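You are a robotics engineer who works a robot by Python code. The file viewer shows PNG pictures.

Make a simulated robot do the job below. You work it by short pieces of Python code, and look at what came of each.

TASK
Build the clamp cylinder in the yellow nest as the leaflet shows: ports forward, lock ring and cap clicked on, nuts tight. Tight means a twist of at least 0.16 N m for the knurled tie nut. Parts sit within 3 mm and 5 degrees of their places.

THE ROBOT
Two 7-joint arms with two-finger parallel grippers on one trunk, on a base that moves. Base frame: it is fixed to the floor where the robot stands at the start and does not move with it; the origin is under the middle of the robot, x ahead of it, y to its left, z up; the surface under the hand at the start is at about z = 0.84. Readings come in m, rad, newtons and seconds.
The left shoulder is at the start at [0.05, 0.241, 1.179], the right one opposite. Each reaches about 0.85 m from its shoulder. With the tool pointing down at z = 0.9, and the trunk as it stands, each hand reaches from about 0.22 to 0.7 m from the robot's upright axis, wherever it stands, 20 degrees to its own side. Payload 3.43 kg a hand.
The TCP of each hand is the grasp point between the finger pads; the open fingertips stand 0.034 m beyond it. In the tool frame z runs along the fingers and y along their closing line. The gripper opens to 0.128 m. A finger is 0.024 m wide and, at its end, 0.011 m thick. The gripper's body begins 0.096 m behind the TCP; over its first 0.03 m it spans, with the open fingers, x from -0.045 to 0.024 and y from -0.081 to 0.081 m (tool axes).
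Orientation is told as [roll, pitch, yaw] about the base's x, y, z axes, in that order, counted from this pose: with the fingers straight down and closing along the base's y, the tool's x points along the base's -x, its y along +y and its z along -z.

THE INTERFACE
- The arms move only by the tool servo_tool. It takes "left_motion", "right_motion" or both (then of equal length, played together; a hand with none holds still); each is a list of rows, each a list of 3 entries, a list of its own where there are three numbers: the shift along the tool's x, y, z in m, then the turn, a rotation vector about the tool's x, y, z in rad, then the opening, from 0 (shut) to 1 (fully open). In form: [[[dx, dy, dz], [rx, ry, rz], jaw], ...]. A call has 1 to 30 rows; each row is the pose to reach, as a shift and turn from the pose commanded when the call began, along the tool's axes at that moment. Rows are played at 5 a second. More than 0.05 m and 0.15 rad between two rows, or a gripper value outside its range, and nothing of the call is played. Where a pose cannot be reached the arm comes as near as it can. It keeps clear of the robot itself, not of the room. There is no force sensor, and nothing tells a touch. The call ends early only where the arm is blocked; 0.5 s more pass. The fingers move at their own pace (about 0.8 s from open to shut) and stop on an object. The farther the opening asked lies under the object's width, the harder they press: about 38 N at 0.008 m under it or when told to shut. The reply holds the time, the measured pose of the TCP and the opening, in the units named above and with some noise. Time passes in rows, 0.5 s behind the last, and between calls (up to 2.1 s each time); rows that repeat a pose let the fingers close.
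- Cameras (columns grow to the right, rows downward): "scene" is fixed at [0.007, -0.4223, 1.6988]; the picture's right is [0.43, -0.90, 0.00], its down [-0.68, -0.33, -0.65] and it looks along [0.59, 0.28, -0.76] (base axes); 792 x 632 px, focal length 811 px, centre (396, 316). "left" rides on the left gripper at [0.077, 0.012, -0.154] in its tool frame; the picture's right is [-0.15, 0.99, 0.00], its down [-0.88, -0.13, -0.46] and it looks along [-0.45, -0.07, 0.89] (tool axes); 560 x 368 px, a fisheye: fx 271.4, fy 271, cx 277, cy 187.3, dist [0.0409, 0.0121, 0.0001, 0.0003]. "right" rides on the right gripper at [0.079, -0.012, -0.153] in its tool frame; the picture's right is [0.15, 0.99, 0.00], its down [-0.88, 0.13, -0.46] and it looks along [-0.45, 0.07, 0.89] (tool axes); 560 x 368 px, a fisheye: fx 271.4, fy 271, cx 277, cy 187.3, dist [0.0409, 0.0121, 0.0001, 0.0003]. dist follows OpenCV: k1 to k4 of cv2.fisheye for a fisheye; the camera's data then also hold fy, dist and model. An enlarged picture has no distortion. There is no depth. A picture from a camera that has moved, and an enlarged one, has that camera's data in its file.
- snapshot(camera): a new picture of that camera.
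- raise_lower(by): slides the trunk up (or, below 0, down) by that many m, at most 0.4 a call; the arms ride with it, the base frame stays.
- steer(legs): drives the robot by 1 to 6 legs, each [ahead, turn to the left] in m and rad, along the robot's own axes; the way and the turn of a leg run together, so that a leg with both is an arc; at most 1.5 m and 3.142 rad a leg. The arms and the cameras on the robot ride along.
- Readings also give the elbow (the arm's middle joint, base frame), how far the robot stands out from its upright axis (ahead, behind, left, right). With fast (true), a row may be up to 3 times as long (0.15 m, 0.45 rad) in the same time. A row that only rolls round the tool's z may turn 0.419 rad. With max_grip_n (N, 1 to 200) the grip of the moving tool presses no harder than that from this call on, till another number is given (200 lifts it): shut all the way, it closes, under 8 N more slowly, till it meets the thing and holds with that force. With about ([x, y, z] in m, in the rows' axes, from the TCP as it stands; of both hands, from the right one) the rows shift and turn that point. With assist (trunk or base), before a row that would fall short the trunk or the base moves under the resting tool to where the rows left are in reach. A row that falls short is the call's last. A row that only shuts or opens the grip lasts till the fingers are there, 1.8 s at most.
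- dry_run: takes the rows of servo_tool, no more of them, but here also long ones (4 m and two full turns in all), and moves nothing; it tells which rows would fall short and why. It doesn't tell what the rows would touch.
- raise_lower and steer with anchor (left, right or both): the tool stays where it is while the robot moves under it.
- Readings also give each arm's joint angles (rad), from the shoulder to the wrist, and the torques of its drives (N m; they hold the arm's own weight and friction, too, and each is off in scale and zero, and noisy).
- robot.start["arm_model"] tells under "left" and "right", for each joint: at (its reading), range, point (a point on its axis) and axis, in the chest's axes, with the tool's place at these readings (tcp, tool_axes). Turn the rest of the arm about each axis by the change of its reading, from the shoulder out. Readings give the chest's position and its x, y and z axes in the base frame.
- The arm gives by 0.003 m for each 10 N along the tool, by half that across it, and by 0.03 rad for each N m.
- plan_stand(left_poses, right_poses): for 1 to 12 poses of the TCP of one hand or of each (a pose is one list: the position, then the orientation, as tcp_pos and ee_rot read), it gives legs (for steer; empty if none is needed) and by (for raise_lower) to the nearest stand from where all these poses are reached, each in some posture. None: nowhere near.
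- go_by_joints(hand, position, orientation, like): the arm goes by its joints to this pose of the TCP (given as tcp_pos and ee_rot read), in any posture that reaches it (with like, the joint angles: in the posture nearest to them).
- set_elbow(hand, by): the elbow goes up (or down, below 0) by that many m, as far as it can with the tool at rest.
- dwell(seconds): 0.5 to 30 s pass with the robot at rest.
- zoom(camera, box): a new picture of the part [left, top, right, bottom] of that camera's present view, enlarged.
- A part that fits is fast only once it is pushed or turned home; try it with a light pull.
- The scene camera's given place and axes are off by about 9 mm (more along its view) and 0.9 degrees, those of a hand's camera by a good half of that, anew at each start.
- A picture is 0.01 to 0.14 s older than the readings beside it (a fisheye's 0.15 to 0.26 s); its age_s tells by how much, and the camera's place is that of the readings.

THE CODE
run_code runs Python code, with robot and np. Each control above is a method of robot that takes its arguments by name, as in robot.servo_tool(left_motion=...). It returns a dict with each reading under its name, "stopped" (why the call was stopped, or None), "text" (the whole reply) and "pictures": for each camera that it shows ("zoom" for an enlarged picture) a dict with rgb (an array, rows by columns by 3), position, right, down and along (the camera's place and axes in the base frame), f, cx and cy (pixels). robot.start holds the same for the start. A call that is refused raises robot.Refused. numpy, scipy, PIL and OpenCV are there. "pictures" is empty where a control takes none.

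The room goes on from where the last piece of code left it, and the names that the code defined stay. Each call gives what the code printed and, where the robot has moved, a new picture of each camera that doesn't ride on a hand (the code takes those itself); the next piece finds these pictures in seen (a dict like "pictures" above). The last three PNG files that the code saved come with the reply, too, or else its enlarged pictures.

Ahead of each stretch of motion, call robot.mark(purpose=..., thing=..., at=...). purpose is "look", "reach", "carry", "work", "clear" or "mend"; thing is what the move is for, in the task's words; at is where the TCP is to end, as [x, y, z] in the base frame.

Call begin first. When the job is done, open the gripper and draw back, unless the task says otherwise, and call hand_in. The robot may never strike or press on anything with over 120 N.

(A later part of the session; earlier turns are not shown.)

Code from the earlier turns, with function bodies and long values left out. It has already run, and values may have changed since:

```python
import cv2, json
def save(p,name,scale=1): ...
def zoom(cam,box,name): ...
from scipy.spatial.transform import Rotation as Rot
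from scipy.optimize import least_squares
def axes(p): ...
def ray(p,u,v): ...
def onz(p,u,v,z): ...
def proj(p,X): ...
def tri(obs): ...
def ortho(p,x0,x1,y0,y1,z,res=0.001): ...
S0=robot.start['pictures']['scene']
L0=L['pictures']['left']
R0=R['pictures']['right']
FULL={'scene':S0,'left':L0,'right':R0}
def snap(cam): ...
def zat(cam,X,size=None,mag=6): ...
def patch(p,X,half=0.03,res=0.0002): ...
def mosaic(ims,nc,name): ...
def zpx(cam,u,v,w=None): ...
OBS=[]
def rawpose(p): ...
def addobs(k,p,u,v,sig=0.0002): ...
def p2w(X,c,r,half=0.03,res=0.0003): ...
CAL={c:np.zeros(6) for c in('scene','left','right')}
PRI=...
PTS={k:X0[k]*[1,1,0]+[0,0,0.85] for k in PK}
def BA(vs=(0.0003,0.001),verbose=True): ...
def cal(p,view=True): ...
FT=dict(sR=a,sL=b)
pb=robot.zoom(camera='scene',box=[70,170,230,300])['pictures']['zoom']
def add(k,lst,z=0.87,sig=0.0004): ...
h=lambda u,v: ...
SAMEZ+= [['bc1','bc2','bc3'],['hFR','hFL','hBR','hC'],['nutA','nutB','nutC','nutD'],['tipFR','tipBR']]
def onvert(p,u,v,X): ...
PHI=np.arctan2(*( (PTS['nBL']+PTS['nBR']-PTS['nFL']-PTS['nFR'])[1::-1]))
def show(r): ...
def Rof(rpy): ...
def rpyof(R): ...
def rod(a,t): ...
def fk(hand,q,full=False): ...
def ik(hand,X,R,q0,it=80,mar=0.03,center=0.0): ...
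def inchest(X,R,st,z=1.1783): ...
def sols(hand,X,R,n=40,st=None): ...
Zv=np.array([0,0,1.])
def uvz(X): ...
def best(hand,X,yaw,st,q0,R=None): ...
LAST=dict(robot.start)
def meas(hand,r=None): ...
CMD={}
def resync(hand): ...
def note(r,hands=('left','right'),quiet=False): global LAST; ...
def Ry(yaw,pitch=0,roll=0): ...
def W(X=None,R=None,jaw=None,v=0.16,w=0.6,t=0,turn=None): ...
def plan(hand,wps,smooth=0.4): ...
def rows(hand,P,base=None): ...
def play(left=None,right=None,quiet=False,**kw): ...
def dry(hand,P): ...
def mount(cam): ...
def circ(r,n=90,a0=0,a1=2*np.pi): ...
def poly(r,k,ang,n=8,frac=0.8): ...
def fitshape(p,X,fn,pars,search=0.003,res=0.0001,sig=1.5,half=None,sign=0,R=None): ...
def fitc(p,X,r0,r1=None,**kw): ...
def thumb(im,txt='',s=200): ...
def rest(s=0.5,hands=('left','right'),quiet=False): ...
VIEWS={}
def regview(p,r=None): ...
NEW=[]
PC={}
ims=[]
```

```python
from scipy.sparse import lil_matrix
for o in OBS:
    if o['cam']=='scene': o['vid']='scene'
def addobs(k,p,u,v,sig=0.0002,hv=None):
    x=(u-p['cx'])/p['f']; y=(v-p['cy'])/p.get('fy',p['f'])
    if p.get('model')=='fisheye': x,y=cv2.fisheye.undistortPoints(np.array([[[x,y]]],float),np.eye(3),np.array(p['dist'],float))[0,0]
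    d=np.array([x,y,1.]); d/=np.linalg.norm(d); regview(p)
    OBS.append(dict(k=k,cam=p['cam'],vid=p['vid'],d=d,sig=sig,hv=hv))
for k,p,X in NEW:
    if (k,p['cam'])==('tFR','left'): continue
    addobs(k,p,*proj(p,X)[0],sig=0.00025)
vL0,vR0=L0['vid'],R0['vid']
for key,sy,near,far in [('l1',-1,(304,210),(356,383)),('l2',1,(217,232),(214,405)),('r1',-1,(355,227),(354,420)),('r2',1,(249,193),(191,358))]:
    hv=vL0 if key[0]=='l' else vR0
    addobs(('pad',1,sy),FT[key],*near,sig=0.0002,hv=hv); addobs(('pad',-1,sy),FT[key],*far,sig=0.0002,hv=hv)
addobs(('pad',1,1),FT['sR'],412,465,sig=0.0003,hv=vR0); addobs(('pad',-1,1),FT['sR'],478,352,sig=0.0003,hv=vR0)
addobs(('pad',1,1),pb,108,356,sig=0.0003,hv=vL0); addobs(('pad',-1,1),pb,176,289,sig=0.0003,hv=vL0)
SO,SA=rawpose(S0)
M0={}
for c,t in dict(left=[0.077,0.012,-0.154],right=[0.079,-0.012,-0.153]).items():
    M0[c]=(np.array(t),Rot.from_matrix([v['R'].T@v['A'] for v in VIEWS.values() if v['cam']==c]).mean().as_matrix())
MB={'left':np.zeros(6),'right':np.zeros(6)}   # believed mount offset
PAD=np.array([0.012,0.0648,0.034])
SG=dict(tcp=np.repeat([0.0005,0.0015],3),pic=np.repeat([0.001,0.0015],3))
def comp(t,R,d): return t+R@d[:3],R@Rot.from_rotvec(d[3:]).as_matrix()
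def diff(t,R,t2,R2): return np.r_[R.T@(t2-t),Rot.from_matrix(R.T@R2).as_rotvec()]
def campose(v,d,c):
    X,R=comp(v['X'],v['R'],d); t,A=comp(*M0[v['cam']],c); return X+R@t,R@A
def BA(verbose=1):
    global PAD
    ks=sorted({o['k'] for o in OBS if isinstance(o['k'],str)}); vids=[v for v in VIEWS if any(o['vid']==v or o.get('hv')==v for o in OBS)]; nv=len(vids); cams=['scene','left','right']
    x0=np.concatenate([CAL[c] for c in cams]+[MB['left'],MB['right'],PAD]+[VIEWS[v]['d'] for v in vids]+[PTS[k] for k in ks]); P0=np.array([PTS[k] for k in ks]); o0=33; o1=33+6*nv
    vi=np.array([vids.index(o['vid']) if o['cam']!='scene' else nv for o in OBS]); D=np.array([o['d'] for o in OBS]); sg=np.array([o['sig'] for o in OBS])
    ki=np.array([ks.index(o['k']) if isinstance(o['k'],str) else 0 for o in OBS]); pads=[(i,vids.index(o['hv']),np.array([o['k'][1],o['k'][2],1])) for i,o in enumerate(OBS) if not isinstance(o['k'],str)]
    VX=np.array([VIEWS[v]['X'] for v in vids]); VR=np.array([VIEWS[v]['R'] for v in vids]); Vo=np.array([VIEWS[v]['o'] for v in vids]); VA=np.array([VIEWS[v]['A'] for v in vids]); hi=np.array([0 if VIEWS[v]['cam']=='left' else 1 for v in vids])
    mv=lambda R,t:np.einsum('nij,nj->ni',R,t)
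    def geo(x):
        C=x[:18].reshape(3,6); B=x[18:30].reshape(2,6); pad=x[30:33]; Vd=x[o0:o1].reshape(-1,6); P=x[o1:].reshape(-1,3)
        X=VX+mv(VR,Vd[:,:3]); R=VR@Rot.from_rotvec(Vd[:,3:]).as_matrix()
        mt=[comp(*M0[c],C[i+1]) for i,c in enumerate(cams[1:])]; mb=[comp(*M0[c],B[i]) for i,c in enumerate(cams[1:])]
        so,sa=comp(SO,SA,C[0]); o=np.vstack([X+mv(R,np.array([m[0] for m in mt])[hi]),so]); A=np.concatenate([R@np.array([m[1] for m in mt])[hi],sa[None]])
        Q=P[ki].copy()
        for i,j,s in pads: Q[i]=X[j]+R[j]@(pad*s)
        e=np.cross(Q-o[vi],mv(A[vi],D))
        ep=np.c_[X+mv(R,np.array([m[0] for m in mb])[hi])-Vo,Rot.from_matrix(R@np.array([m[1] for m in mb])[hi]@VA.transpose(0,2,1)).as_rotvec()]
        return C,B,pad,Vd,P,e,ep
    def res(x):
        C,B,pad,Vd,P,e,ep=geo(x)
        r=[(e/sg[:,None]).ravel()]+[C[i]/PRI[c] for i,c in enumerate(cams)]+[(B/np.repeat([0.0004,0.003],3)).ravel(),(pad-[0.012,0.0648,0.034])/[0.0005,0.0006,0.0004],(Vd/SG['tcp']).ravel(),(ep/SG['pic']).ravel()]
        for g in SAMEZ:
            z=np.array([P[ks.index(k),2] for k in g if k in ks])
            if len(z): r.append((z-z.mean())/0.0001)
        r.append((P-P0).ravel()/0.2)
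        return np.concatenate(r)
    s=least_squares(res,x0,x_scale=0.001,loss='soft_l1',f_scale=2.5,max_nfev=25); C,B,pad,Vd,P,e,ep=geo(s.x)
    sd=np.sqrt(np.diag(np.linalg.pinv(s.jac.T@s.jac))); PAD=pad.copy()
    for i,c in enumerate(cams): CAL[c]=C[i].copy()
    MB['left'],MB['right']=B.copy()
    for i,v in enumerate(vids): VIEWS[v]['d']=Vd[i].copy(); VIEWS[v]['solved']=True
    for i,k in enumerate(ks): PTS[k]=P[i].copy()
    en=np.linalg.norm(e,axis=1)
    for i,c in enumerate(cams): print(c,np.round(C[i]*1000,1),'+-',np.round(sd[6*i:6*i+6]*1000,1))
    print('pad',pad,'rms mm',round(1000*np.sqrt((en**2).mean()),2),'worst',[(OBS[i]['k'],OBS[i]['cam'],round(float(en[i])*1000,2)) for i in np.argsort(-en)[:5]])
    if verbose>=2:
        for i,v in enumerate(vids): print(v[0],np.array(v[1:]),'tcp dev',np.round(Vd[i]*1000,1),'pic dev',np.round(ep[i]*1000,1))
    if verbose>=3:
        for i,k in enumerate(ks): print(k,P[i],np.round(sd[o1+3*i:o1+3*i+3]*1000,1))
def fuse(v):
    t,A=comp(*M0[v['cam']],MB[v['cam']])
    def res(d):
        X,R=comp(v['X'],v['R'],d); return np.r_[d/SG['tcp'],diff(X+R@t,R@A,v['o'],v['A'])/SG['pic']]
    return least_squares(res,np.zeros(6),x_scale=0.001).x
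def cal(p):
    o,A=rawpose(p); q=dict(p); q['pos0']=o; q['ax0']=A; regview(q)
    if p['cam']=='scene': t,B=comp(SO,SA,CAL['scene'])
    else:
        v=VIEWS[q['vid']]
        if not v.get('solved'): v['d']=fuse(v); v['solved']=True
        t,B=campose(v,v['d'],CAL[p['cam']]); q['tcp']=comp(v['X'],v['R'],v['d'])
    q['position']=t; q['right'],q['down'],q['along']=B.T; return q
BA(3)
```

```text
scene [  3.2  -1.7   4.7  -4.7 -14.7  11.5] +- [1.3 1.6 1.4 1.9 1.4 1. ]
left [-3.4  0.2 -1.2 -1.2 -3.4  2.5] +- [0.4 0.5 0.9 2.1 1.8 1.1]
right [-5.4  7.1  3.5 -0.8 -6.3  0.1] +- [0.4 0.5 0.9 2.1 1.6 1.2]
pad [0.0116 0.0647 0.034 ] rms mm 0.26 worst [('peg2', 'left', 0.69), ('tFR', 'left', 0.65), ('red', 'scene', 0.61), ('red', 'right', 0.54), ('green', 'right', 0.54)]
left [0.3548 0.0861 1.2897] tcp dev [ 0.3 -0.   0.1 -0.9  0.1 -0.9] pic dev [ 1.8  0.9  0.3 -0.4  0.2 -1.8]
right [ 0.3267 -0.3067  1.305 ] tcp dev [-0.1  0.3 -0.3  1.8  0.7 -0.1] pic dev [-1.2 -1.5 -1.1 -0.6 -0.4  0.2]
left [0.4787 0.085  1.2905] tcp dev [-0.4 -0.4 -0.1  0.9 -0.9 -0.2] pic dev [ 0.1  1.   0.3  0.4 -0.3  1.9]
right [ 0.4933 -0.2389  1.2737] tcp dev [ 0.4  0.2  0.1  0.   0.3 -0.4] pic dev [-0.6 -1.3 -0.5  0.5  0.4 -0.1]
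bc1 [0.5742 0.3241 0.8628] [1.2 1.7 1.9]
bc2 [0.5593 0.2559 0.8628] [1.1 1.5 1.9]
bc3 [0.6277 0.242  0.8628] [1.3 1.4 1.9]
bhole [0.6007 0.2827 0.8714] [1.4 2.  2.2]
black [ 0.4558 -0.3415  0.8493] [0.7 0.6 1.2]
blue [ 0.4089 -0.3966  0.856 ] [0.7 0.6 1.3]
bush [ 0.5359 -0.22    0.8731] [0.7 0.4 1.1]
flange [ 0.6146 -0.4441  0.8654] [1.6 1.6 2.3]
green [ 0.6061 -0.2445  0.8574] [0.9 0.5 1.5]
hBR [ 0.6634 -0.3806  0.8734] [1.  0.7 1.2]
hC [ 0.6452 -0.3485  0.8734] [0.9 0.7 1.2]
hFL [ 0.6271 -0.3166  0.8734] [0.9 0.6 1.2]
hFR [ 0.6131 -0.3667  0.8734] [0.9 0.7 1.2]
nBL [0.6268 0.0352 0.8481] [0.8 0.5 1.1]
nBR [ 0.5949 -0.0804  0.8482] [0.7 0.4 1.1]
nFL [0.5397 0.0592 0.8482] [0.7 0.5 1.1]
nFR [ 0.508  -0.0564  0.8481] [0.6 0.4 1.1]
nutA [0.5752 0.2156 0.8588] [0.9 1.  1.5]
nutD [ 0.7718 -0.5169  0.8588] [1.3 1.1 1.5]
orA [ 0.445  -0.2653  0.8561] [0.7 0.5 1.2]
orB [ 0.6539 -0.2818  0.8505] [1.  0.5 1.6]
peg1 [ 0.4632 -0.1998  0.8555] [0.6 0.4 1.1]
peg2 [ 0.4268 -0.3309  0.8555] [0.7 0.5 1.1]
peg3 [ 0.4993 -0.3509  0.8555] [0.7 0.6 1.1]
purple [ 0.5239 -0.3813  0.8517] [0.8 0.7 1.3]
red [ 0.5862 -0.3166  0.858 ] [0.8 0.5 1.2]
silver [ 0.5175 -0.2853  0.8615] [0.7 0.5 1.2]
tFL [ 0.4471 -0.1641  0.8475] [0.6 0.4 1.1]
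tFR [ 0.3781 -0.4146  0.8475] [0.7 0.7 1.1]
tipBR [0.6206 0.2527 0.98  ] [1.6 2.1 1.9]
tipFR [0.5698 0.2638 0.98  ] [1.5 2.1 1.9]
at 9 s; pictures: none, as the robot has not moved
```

```python
def jw(mm): return float(np.clip(mm/128.3,0,1))
BC=np.array([0.6007,0.283,0.8628]); BY=np.radians(-11.9)
robot.mark(purpose='reach',thing='base block with tie rods',at=[BC[0],BC[1],1.045])
P=plan('left',[W([BC[0],BC[1],1.09],Ry(BY),jw(86),v=0.2),W([BC[0],BC[1],1.045],v=0.12)])
print(len(P)); dry('left',P+plan('left',[W([BC[0],BC[1],0.888],Ry(BY),t=0.1,v=10)],smooth=0.02))
play(left=P)
p=snap('left'); save(p,'l.png',2)
pz=cal(zat('left',BC+[0,0,0.04],size=0.13)); save(pz,'z0.png',2)
```

```text
10
every row is in reach
t=11.8 left [0.6014 0.2818 1.044 ] rpy [-0.002  0.004 -0.205] open 0.086 err mm [ 0.7 -1.2 -1. ] mrad [-1.  4.  3.]
   q [1.803, 0.906, -1.571, 1.653, -1.408, 1.74, -2.587] tq [12.79, -1.85, 6.92, 0.06, -0.11, 0.09, 0.24]
   base [0.1207, -0.0009, -0.004] chest [0.1212, -0.0002, 1.178]
at 12 s; pictures: scene, l.png, z0.png
```

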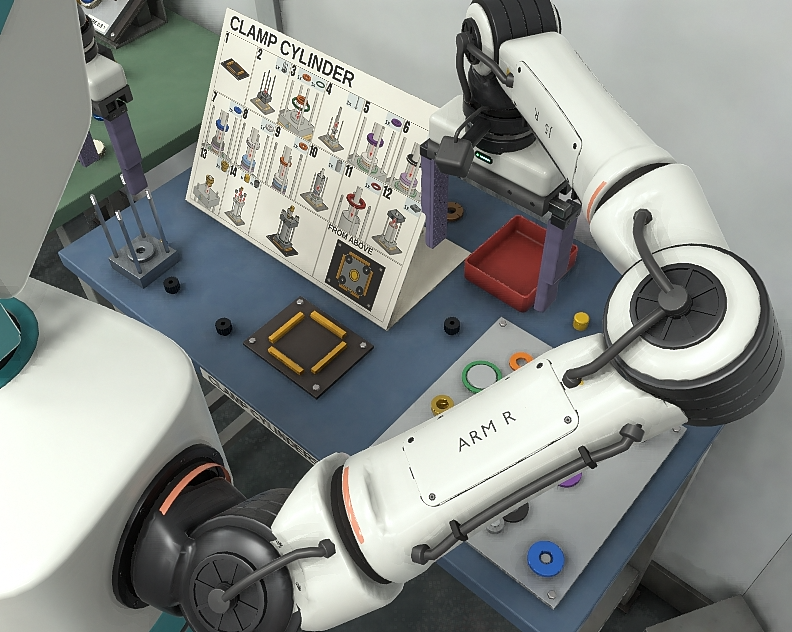

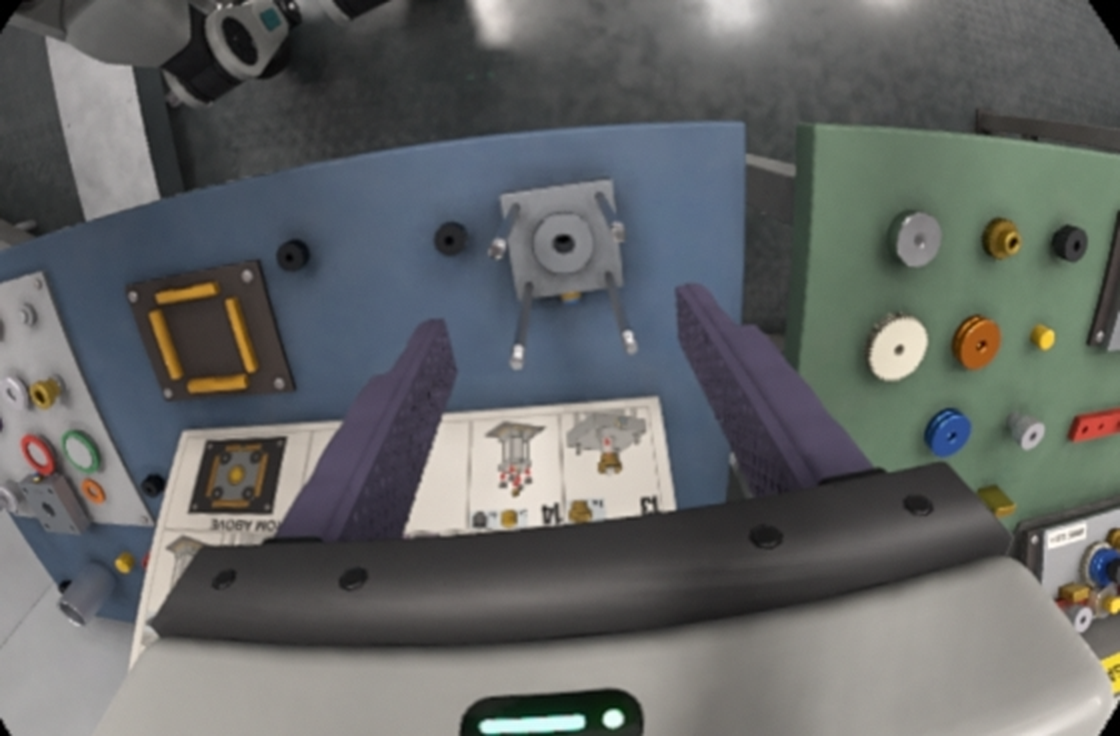

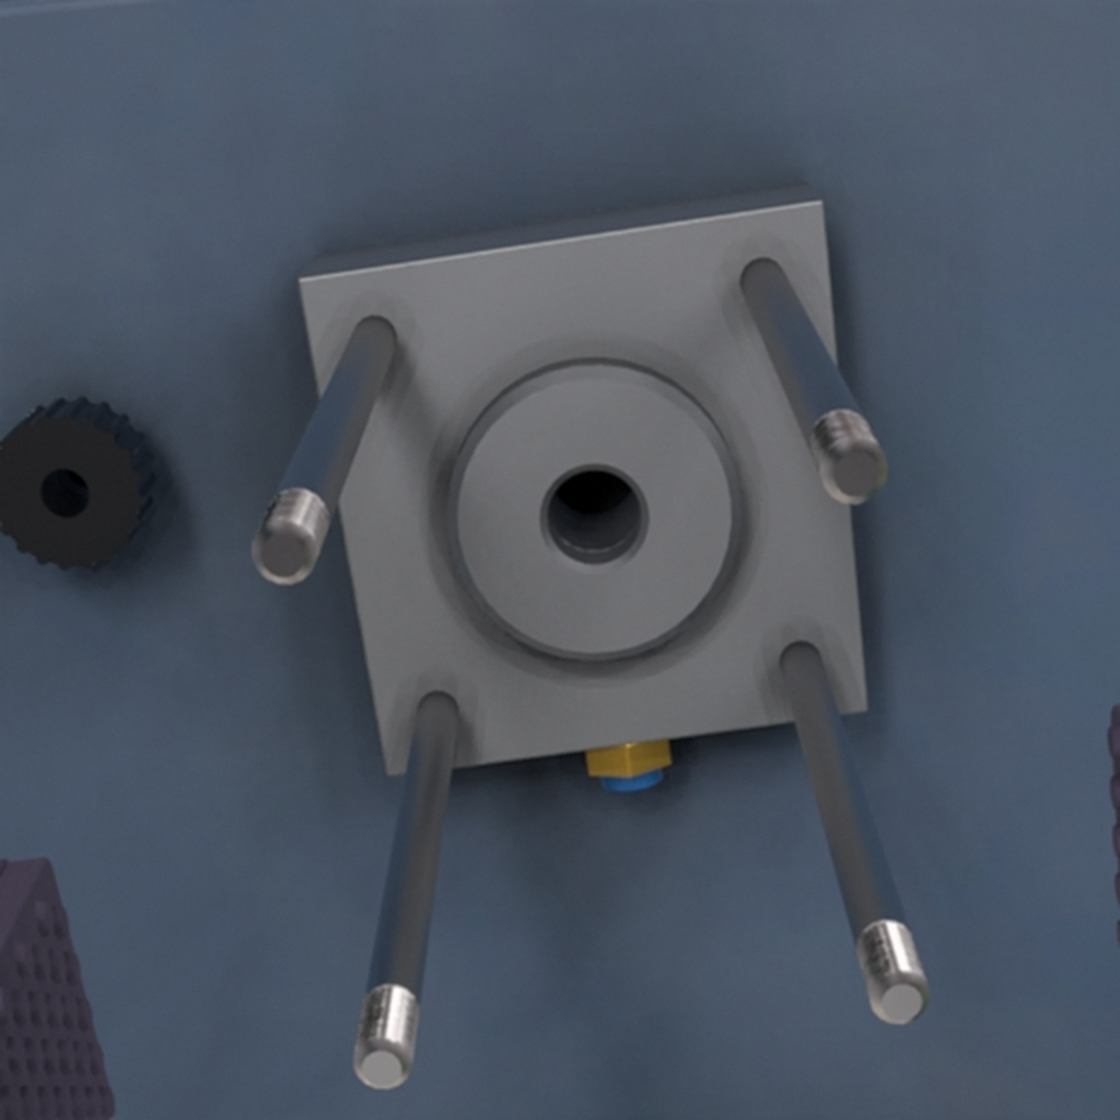

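```python
add('bc1',[(pz,*h(822,201))],sig=0.0002); add('bc2',[(pz,*h(299,279))],sig=0.0002); add('bc3',[(pz,*h(387,776))],sig=0.0002); add('bc4',[(pz,*h(868,711)),(pb,369,296)],sig=0.0003)
add('bhole',[(pz,*h(595,516))],sig=0.0002); add('tipFR',[(pz,*h(286,555))],sig=0.0002); add('tipBR',[(pz,*h(382,1068))],sig=0.0002); add('nutA',[(pz,*h(65,493))],sig=0.0002)
add('tipFL',[(pz,*h(855,473))],z=0.98,sig=0.0002); add('tipBL',[(pz,*h(901,1001))],z=0.98,sig=0.0002)
SAMEZ[3].append('bc4'); SAMEZ[6]+=['tipFL','tipBL']
def bolt(p,k,search=0.005):
    return fitshape(p,PTS[k],lambda r,a:poly(r,6,a),[(r,PHI+np.radians(30)) for r in(0.0034,0.0036,0.0038,0.004)],search=search)
def visible(cam,X):
    P=cal(FULL[cam]); u,v=proj(P,X)[0]; H,Wd=P['rgb'].shape[:2]; return 15<u<Wd-15 and 15<v<H-15 and (np.array(X)-P['position'])@P['along']>0
def zat(cam,X,size=None,mag=7):
    P=cal(FULL[cam]); uv=proj(P,X)[0]; H,W_=P['rgb'].shape[:2]
    w=size/np.linalg.norm(np.array(X)-P['position'])*P['f'] if size is not None else W_/mag
    w=min(w,H); hh=w*(H/W_ if cam=='scene' else 1)
    l=np.clip(uv[0]-w/2,0,W_-w); t=np.clip(uv[1]-hh/2,0,H-hh)
    p=robot.zoom(camera=cam,box=[int(round(l)),int(round(t)),int(round(l+w)),int(round(t+hh))])['pictures']['zoom']; p['cam']=cam
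    return cal(p)
RAD={'peg1':(.0059,.0061),'peg2':(.0059,.0061),'peg3':(.0059,.0061)}
def marks(cam,keys,addit=True,minscore=2.6,search=0.005):
    ims=[];out=[]
    for k in keys:
        if not visible(cam,PTS[k]): continue
        p=zat(cam,PTS[k]); X,par,s,im=fitc(p,PTS[k],*RAD[k],search=search) if k in RAD else bolt(p,k,search)
        ok=s>minscore; print(k,cam,np.round((X-PTS[k])[:2]*1000,1),round(s,1),'' if ok else 'skip',end=' | '); ims.append(thumb(im,k+cam[0]))
        if ok:
            out.append((k,p,X))
            if addit: addobs(k,p,*proj(p,X)[0],sig=0.00025)
    print(); return out,ims
out,ims=marks('left',['nFL','nFR','nBR','nBL','tFL'])
snap('scene'); ps=zat('scene',[0.6,0.283,0.93],size=0.22); save(ps,'z0.png')
BA(2)
for k in PTS:
    if k[:2] in('bc','bh','ti'): print(k,PTS[k])
mosaic(ims,6,'m0.png')
```

```text
nFL left [ 0.3 -0.4] 3.6  | nFR left [ 0.2 -0.3] 2.7  | nBR left [-0.  -0.2] 2.7  | nBL left [ 0.  -0.6] 3.4  | tFL left [ 0.2 -0.3] 1.8 skip | 
scene [  3.2  -2.5   4.9  -5.7 -14.6  12. ] +- [1.1 1.4 1.2 1.6 1.2 0.9]
left [-3.3  0.3 -1.  -0.6 -4.3  2.6] +- [0.3 0.4 0.8 1.8 1.4 1. ]
right [-5.3  7.2  3.7  0.2 -6.9  0.3] +- [0.4 0.5 0.9 1.9 1.5 1.2]
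pad [0.0116 0.0646 0.034 ] rms mm 0.26 worst [('peg2', 'left', 0.7), ('tFR', 'left', 0.63), ('red', 'scene', 0.61), ('bhole', 'scene', 0.6), ('tipFR', 'right', 0.57)]
left [0.3548 0.0861 1.2897] tcp dev [ 0.1 -0.1  0.1 -1.2  0.2 -0.7] pic dev [ 1.9  0.8  0.3 -0.6  0.1 -2.2]
right [ 0.3267 -0.3067  1.305 ] tcp dev [-0.1  0.4 -0.4  1.7  0.8  0.1] pic dev [-1.2 -1.4 -1.  -0.5 -0.3  0.1]
left [0.4787 0.085  1.2905] tcp dev [-0.5 -0.5  0.   0.8 -0.9 -0.1] pic dev [ 0.1  0.9  0.2  0.1 -0.4  1.7]
right [ 0.4933 -0.2389  1.2737] tcp dev [ 0.4  0.2  0.1  0.1  0.3 -0.4] pic dev [-0.7 -1.3 -0.5  0.4  0.4 -0. ]
left [0.5276 0.3101 1.1981] tcp dev [ 0.4  0.2 -0.   0.7 -0.4  0.2] pic dev [ 0.7 -0.4  0.1  0.7  0.1  0.6]
bc1 [0.5749 0.3249 0.8616]
bc2 [0.5602 0.2571 0.8615]
bc3 [0.6281 0.2422 0.8616]
bhole [0.6014 0.2838 0.8699]
tipFR [0.5704 0.2641 0.9794]
tipBR [0.6212 0.2528 0.9794]
bc4 [0.6429 0.3105 0.8616]
tipFL [0.5812 0.3145 0.9794]
tipBL [0.6321 0.3035 0.9794]
at 12 s; pictures: z0.png, m0.png
```

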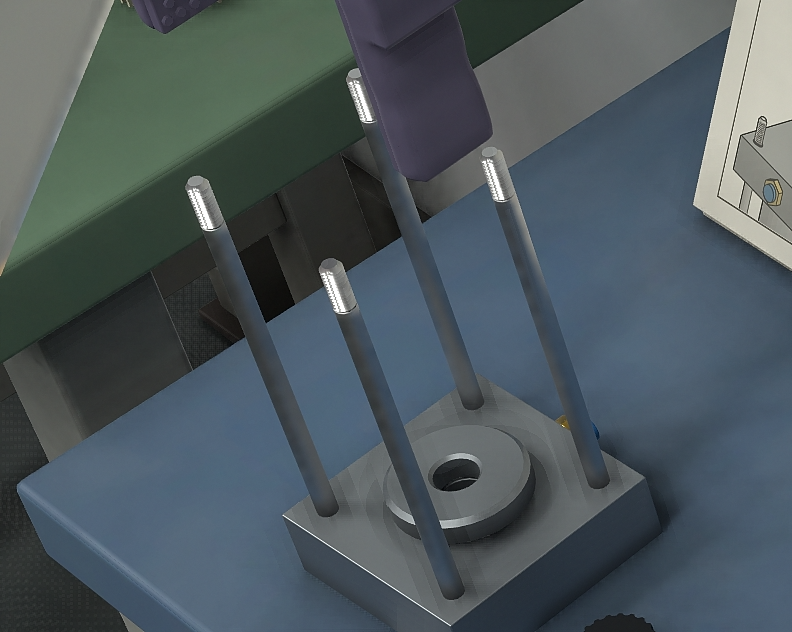

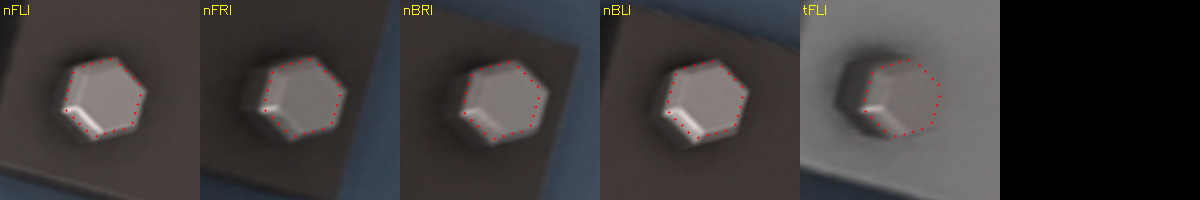

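```python
print('table z',[onvert(cal(pb),*uv,PTS[k])[2] for k,uv in[('bc2',(365,579)),('bc3',(539,440)),('bc1',(212,478))]])
NC=(PTS['nBL']+PTS['nBR']+PTS['nFL']+PTS['nFR'])/4; PHI=np.arctan2(*((PTS['nBL']+PTS['nBR']-PTS['nFL']-PTS['nFR'])[1::-1]))
d=PTS['nBL']+PTS['nFL']-PTS['nFR']-PTS['nBR']; PHI=(PHI*0.36+0.64*np.arctan2(-d[0],d[1])); print(NC,np.degrees(PHI))
U=np.array([np.cos(PHI),np.sin(PHI),0]); V=np.array([-np.sin(PHI),np.cos(PHI),0])
pn=zat('scene',NC,size=0.19); save(pn,'z0.png')
def sync(hand):
    p=cal(snap(hand)); CMD[hand]=p['tcp']; return p
sync('left'); print(CMD['left'][0])
BC=np.array([0.6014,0.2837,0.8616]); BY=np.radians(-12.3); zg=0.8866
robot.mark(purpose='reach',thing='base block with tie rods',at=[BC[0],BC[1],zg])
play(left=plan('left',[W([BC[0],BC[1],1.01],Ry(BY),v=0.12),W([BC[0],BC[1],0.905],jaw=jw(82),v=0.12),W([BC[0],BC[1],zg],v=0.04)]))
p=snap('left'); pz=zat('left',BC+[0,0,0.01],size=0.14); save(pz,'z1.png',2); snap('scene'); save(zat('scene',[0.6,0.283,0.93],size=0.24),'z2.png'); print(pz['tcp'][0])
```

```text
table z [np.float64(0.8394277047642952), np.float64(0.8410562626046084), np.float64(0.8394445370727048)]
[ 0.5672 -0.0108  0.848 ] -15.434706756588504
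[0.601  0.2821 1.044 ]
t=14.3 left [0.6025 0.2846 0.8859] rpy [ 0.005 -0.002 -0.22 ] open 0.0828 err mm [ 1.1  0.9 -0.7] mrad [ 4. -3. -5.]
   q [1.513, 0.927, -1.667, 1.693, -1.627, 1.433, -2.588] tq [11.79, -1.19, 7.04, 0.47, -0.21, -0.04, 0.21]
   base [0.1207, -0.0009, -0.004] chest [0.1213, -0.0002, 1.178]
[0.6023 0.2844 0.8863]
at 14 s; pictures: scene, z0.png, z1.png, z2.png
```

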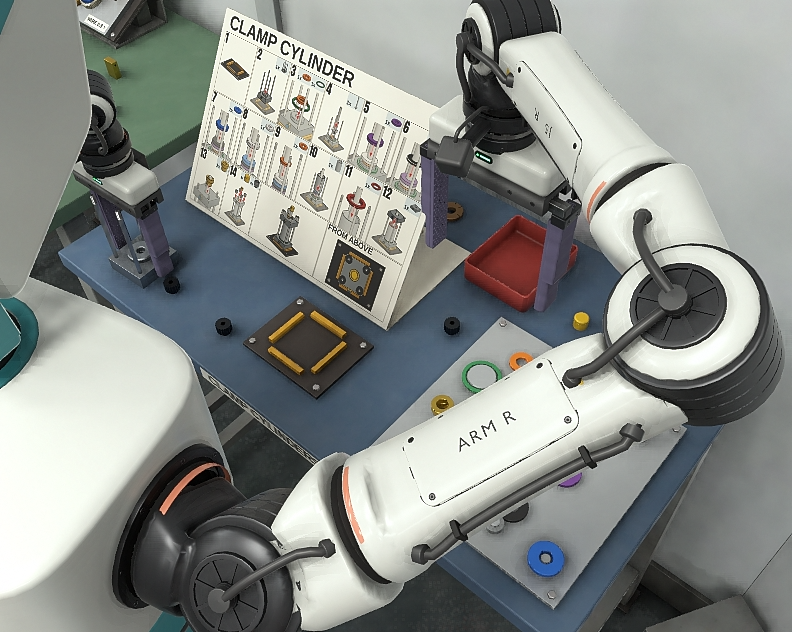

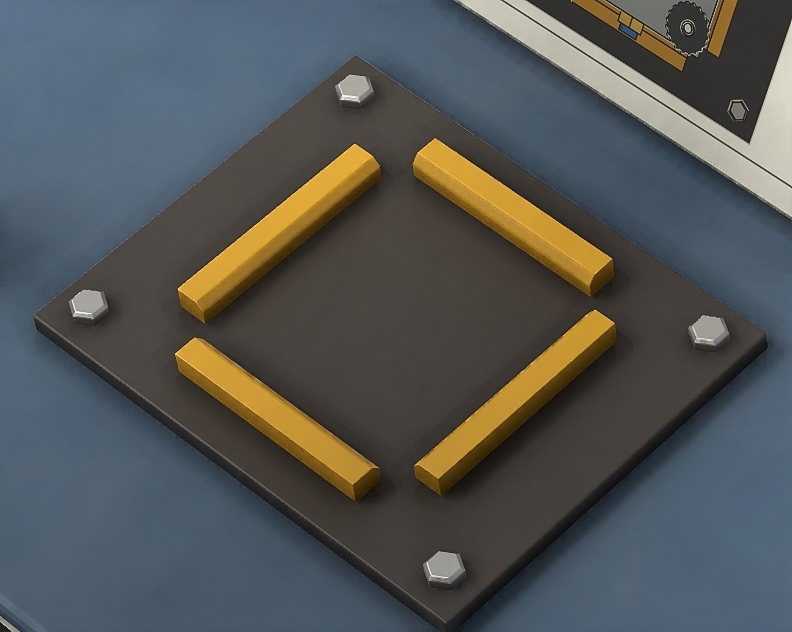

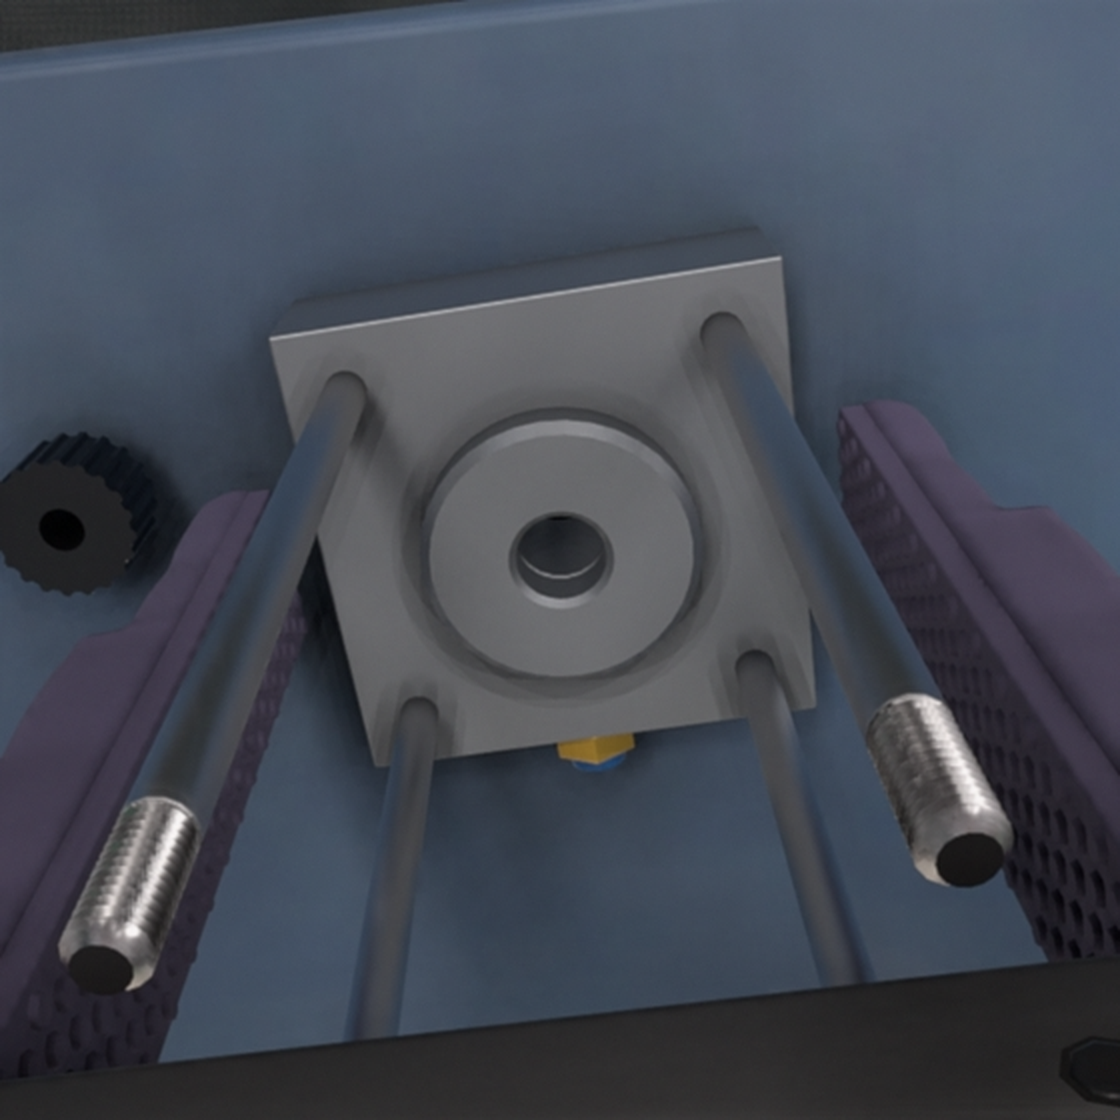

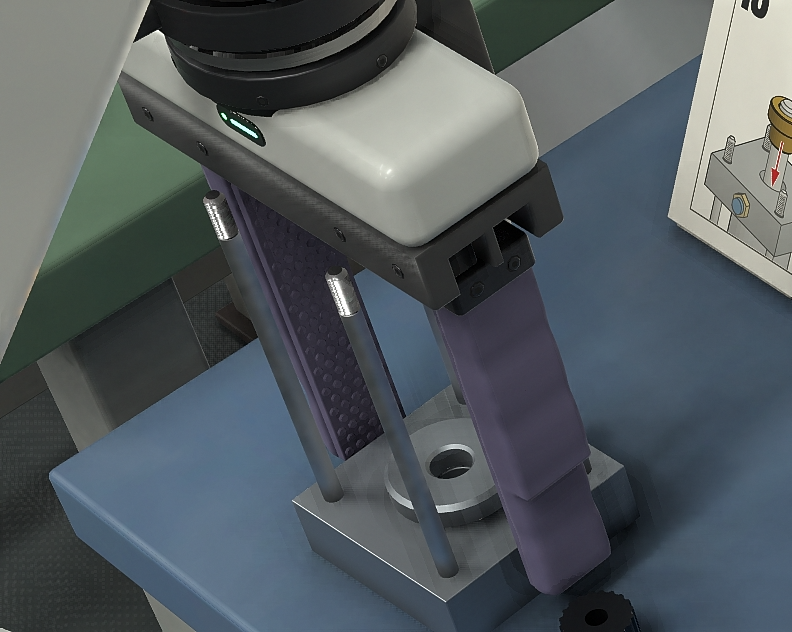

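```python
for k,uv in dict(bc1=(781,257),bc2=(270,338),bc3=(374,767),bc4=(816,708),bhole=(561,559),nutA=(62,529),tipFR=(101,970),tipFL=(969,859)).items(): add(k,[(pz,*h(*uv))],sig=0.00015)
BA(2)
for z in(0.844,0.845,0.846):
    print(z,[np.round((uvz(onz(cal(pn),*uv,z))-uvz(NC))[:2]*1000,1) for uv in[(205,322),(381,176),(414,174),(592,296),(356,502),(440,496),(617,337),(380,484)]])
print('wall top',onvert(cal(pn),354,483,onz(cal(pn),356,502,0.845)), 'plate',onvert(cal(pn),767,335,onz(cal(pn),767,348,0.84)))
def grip(hand,j,**kw):
    X,R=CMD[hand]; return play(**{hand:[(X,R,j)]},**kw)
robot.mark(purpose='reach',thing='base block with tie rods',at=[BC[0],BC[1],zg])
grip('left',0.0)
snap('left'); pz=zat('left',BC+[0,0,0.01],size=0.14); save(pz,'z1.png',2)
```

```text
scene [  3.1  -3.6   4.   -7.2 -14.5  12.1] +- [1.1 1.3 1.2 1.4 1.1 0.9]
left [-3.3  0.5 -1.2  0.3 -4.   2.3] +- [0.3 0.4 0.8 1.5 1.3 1. ]
right [-5.2  7.4  3.6  1.  -7.4  0.1] +- [0.3 0.4 0.9 1.8 1.5 1.1]
pad [0.0116 0.0647 0.034 ] rms mm 0.26 worst [('peg2', 'left', 0.7), ('tipFR', 'right', 0.66), ('tFR', 'left', 0.63), ('bc3', 'right', 0.62), ('red', 'scene', 0.61)]
left [0.3548 0.0861 1.2897] tcp dev [ 0.2 -0.   0.2 -1.3  0.4 -0.7] pic dev [ 1.7  0.8  0.4 -0.8  0.2 -2.2]
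right [ 0.3267 -0.3067  1.305 ] tcp dev [-0.   0.3 -0.4  1.8  1.1  0.2] pic dev [-1.2 -1.5 -1.  -0.5 -0.1 -0. ]
left [0.4787 0.085  1.2905] tcp dev [-0.5 -0.4  0.1  0.4 -0.8 -0.1] pic dev [ 0.   0.9  0.2  0.1 -0.5  1.6]
right [ 0.4933 -0.2389  1.2737] tcp dev [ 0.3  0.1  0.3  0.2  0.1 -0.5] pic dev [-0.6 -1.4 -0.7  0.3  0.2  0. ]
left [0.5276 0.3101 1.1981] tcp dev [ 0.5  0.7  0.3  0.2 -0.3  0.5] pic dev [ 0.6 -0.1 -0.1  0.8 -0.   0.3]
left [0.528  0.3115 1.0417] tcp dev [-0.1 -0.5 -1.3  0.7 -0.3 -0.8] pic dev [ 0.9  0.2 -0.6  0.1  0.1  0.3]
0.844 [array([-29.7,  36.2]), array([30.2, 36.2]), array([35.9, 30.4]), array([ 36.1, -29.9]), array([-44.1, -29.8]), array([-30.2, -43.6]), array([ 30.8, -43.1]), array([-36.8, -30.5])]
0.845 [array([-30.2,  35.5]), array([29.7, 35.6]), array([35.4, 29.8]), array([ 35.5, -30.5]), array([-44.5, -30.4]), array([-30.7, -44.2]), array([ 30.2, -43.7]), array([-37.3, -31.1])]
0.846 [array([-30.7,  34.8]), array([29.1, 34.9]), array([34.8, 29.1]), array([ 35. , -31.1]), array([-45. , -31.1]), array([-31.2, -44.8]), array([ 29.7, -44.3]), array([-37.7, -31.7])]
wall top [ 0.5164 -0.0285  0.8523] plate [ 0.6002 -0.0934  0.845 ]
t=15.5 left [0.6024 0.2845 0.8857] rpy [ 0.003 -0.002 -0.222] open 0.0698 err mm [ 1.   0.8 -0.9] mrad [ 2. -3. -7.]
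   q [1.553, 0.925, -1.712, 1.693, -1.604, 1.419, -2.588] tq [11.56, -1.6, 7.08, 0.84, -0.17, 0.21, 0.33]
   base [0.1207, -0.0009, -0.004] chest [0.122, 0.0002, 1.1763]
at 16 s; pictures: scene, z1.png
```

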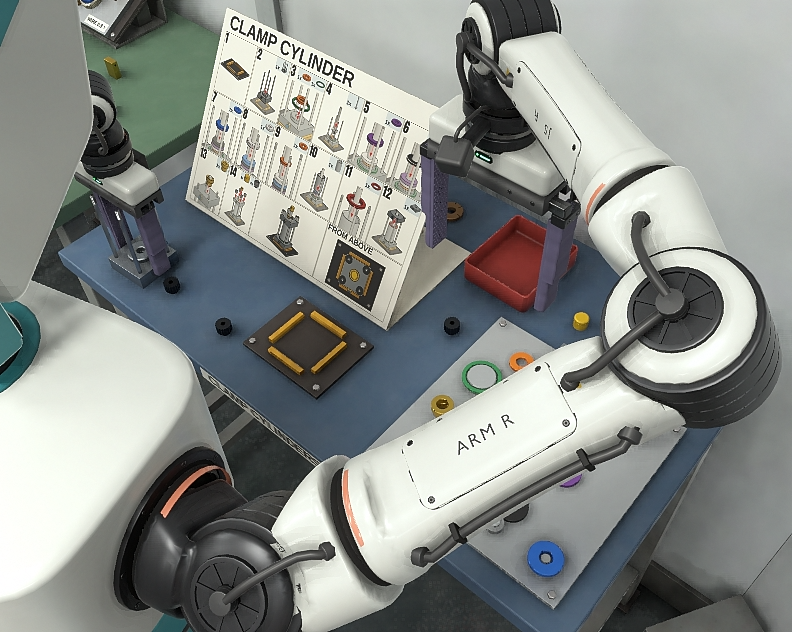

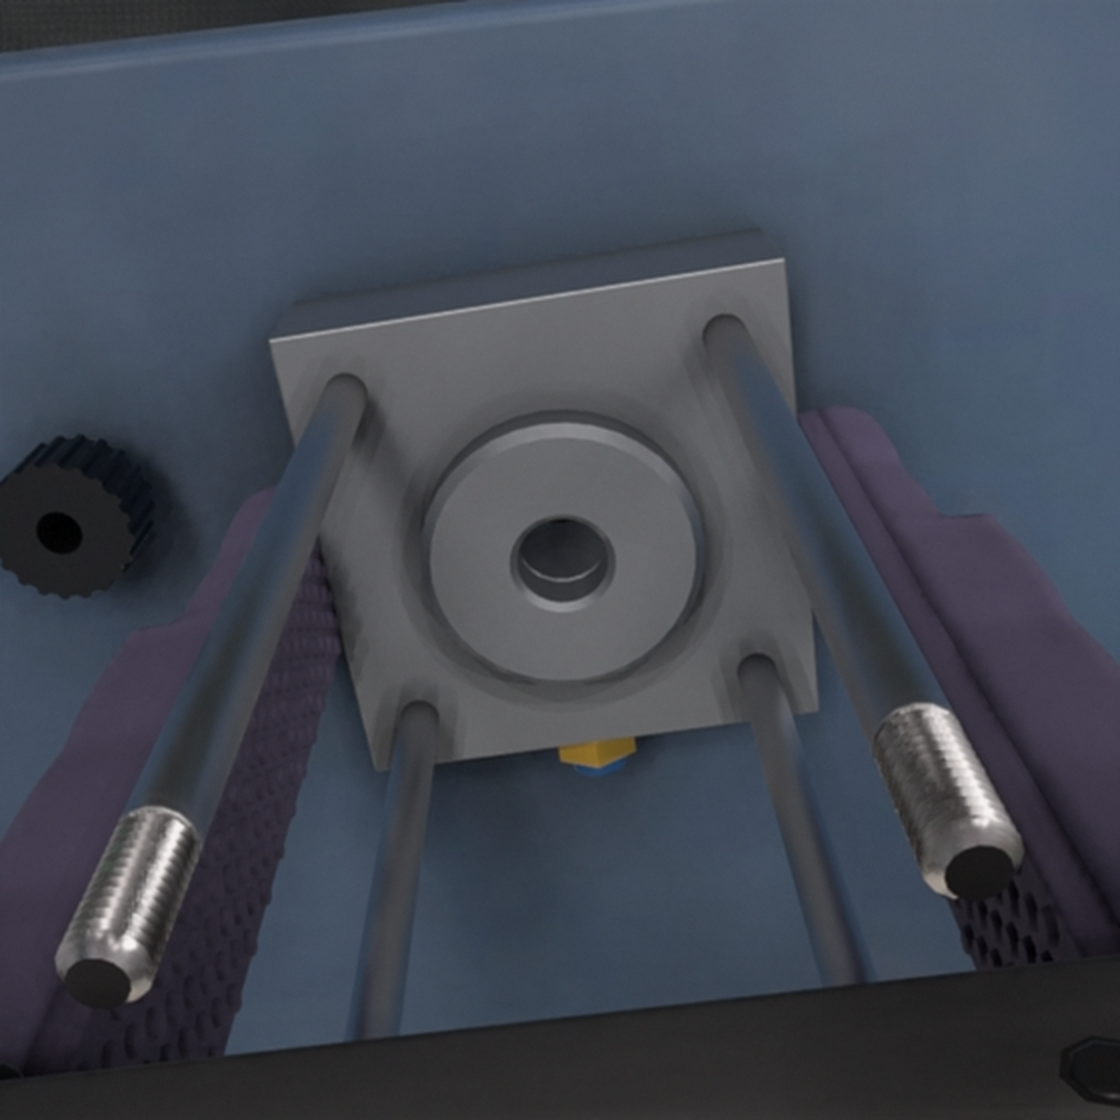

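```python
p=sync('left'); Xt_,Rt_=CMD['left']
pts=np.array([onz(pz,*h(*uv),0.8619) for uv in[(784,259),(270,340),(375,771),(818,712)]]); c=pts.mean(0); print(c,[np.linalg.norm(pts[i]-pts[i-1]) for i in range(4)])
d=pts[2]+pts[3]-pts[0]-pts[1]; d2=pts[0]+pts[3]-pts[1]-pts[2]; by=(np.arctan2(d[1],d[0])+np.arctan2(-d2[0],d2[1]))/2; print(np.degrees(by))
GB=(Rt_.T@(c-Xt_),Rt_.T@rod(Zv,by)); print(GB[0])     # block top centre and axes in the tool
NC=(PTS['nBL']+PTS['nBR']+PTS['nFL']+PTS['nFR'])/4; print(NC)
def tcp_for(G,X,Robj): R=Robj@G[1].T; return np.array(X)-R@G[0],R
Xn,Rn=tcp_for(GB,[NC[0],NC[1],0.867+0.0135],rod(Zv,PHI+np.pi)); print(Xn,rpyof(Rn))
robot.mark(purpose='carry',thing='base block with tie rods',at=[float(Xn[0]),float(Xn[1]),0.891])
P=plan('left',[W(Xt_+[0,0,0.045],v=0.09),W(Xn+[0,0,0.03],Rn,turn=PHI+np.pi-by,w=0.7),W(Xn,v=0.06)]); print(len(P)); dry('left',P)
play(left=P)
for c in FULL: snap(c)
save(FULL['left'],'l.png',2)
pz=zat('left',NC+[0,0,0.02],size=0.17); save(pz,'z1.png',2); ps=zat('scene',NC+[0,0,0.02],size=0.19); save(ps,'z2.png')
```

```text
[0.6008 0.2849 0.8619] [np.float64(0.06908792105331195), np.float64(0.06860768494522232), np.float64(0.06901152865889221), np.float64(0.0691628679702755)]
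-12.432448412798266
[0.0016 0.0001 0.0242]
[ 0.5672 -0.0107  0.8471]
[ 0.5658 -0.0101  0.9047] [ 0.0035 -0.0021  2.8683]
30
every row is in reach
t=21.9 left [ 0.5669 -0.0102  0.9062] rpy [ 0.008 -0.005  2.869] open 0.0698 err mm [ 1.1 -0.1  1.5] mrad [-4.  4.  1.]
   q [1.585, 0.178, -1.7, 1.517, -1.543, 1.438, 1.063] tq [15.11, -1.28, 8.33, 0.52, -0.17, -0.08, 0.24]
   base [0.1207, -0.0009, -0.004] chest [0.1229, 0.0015, 1.178]
at 22 s; pictures: scene, l.png, z1.png, z2.png
```

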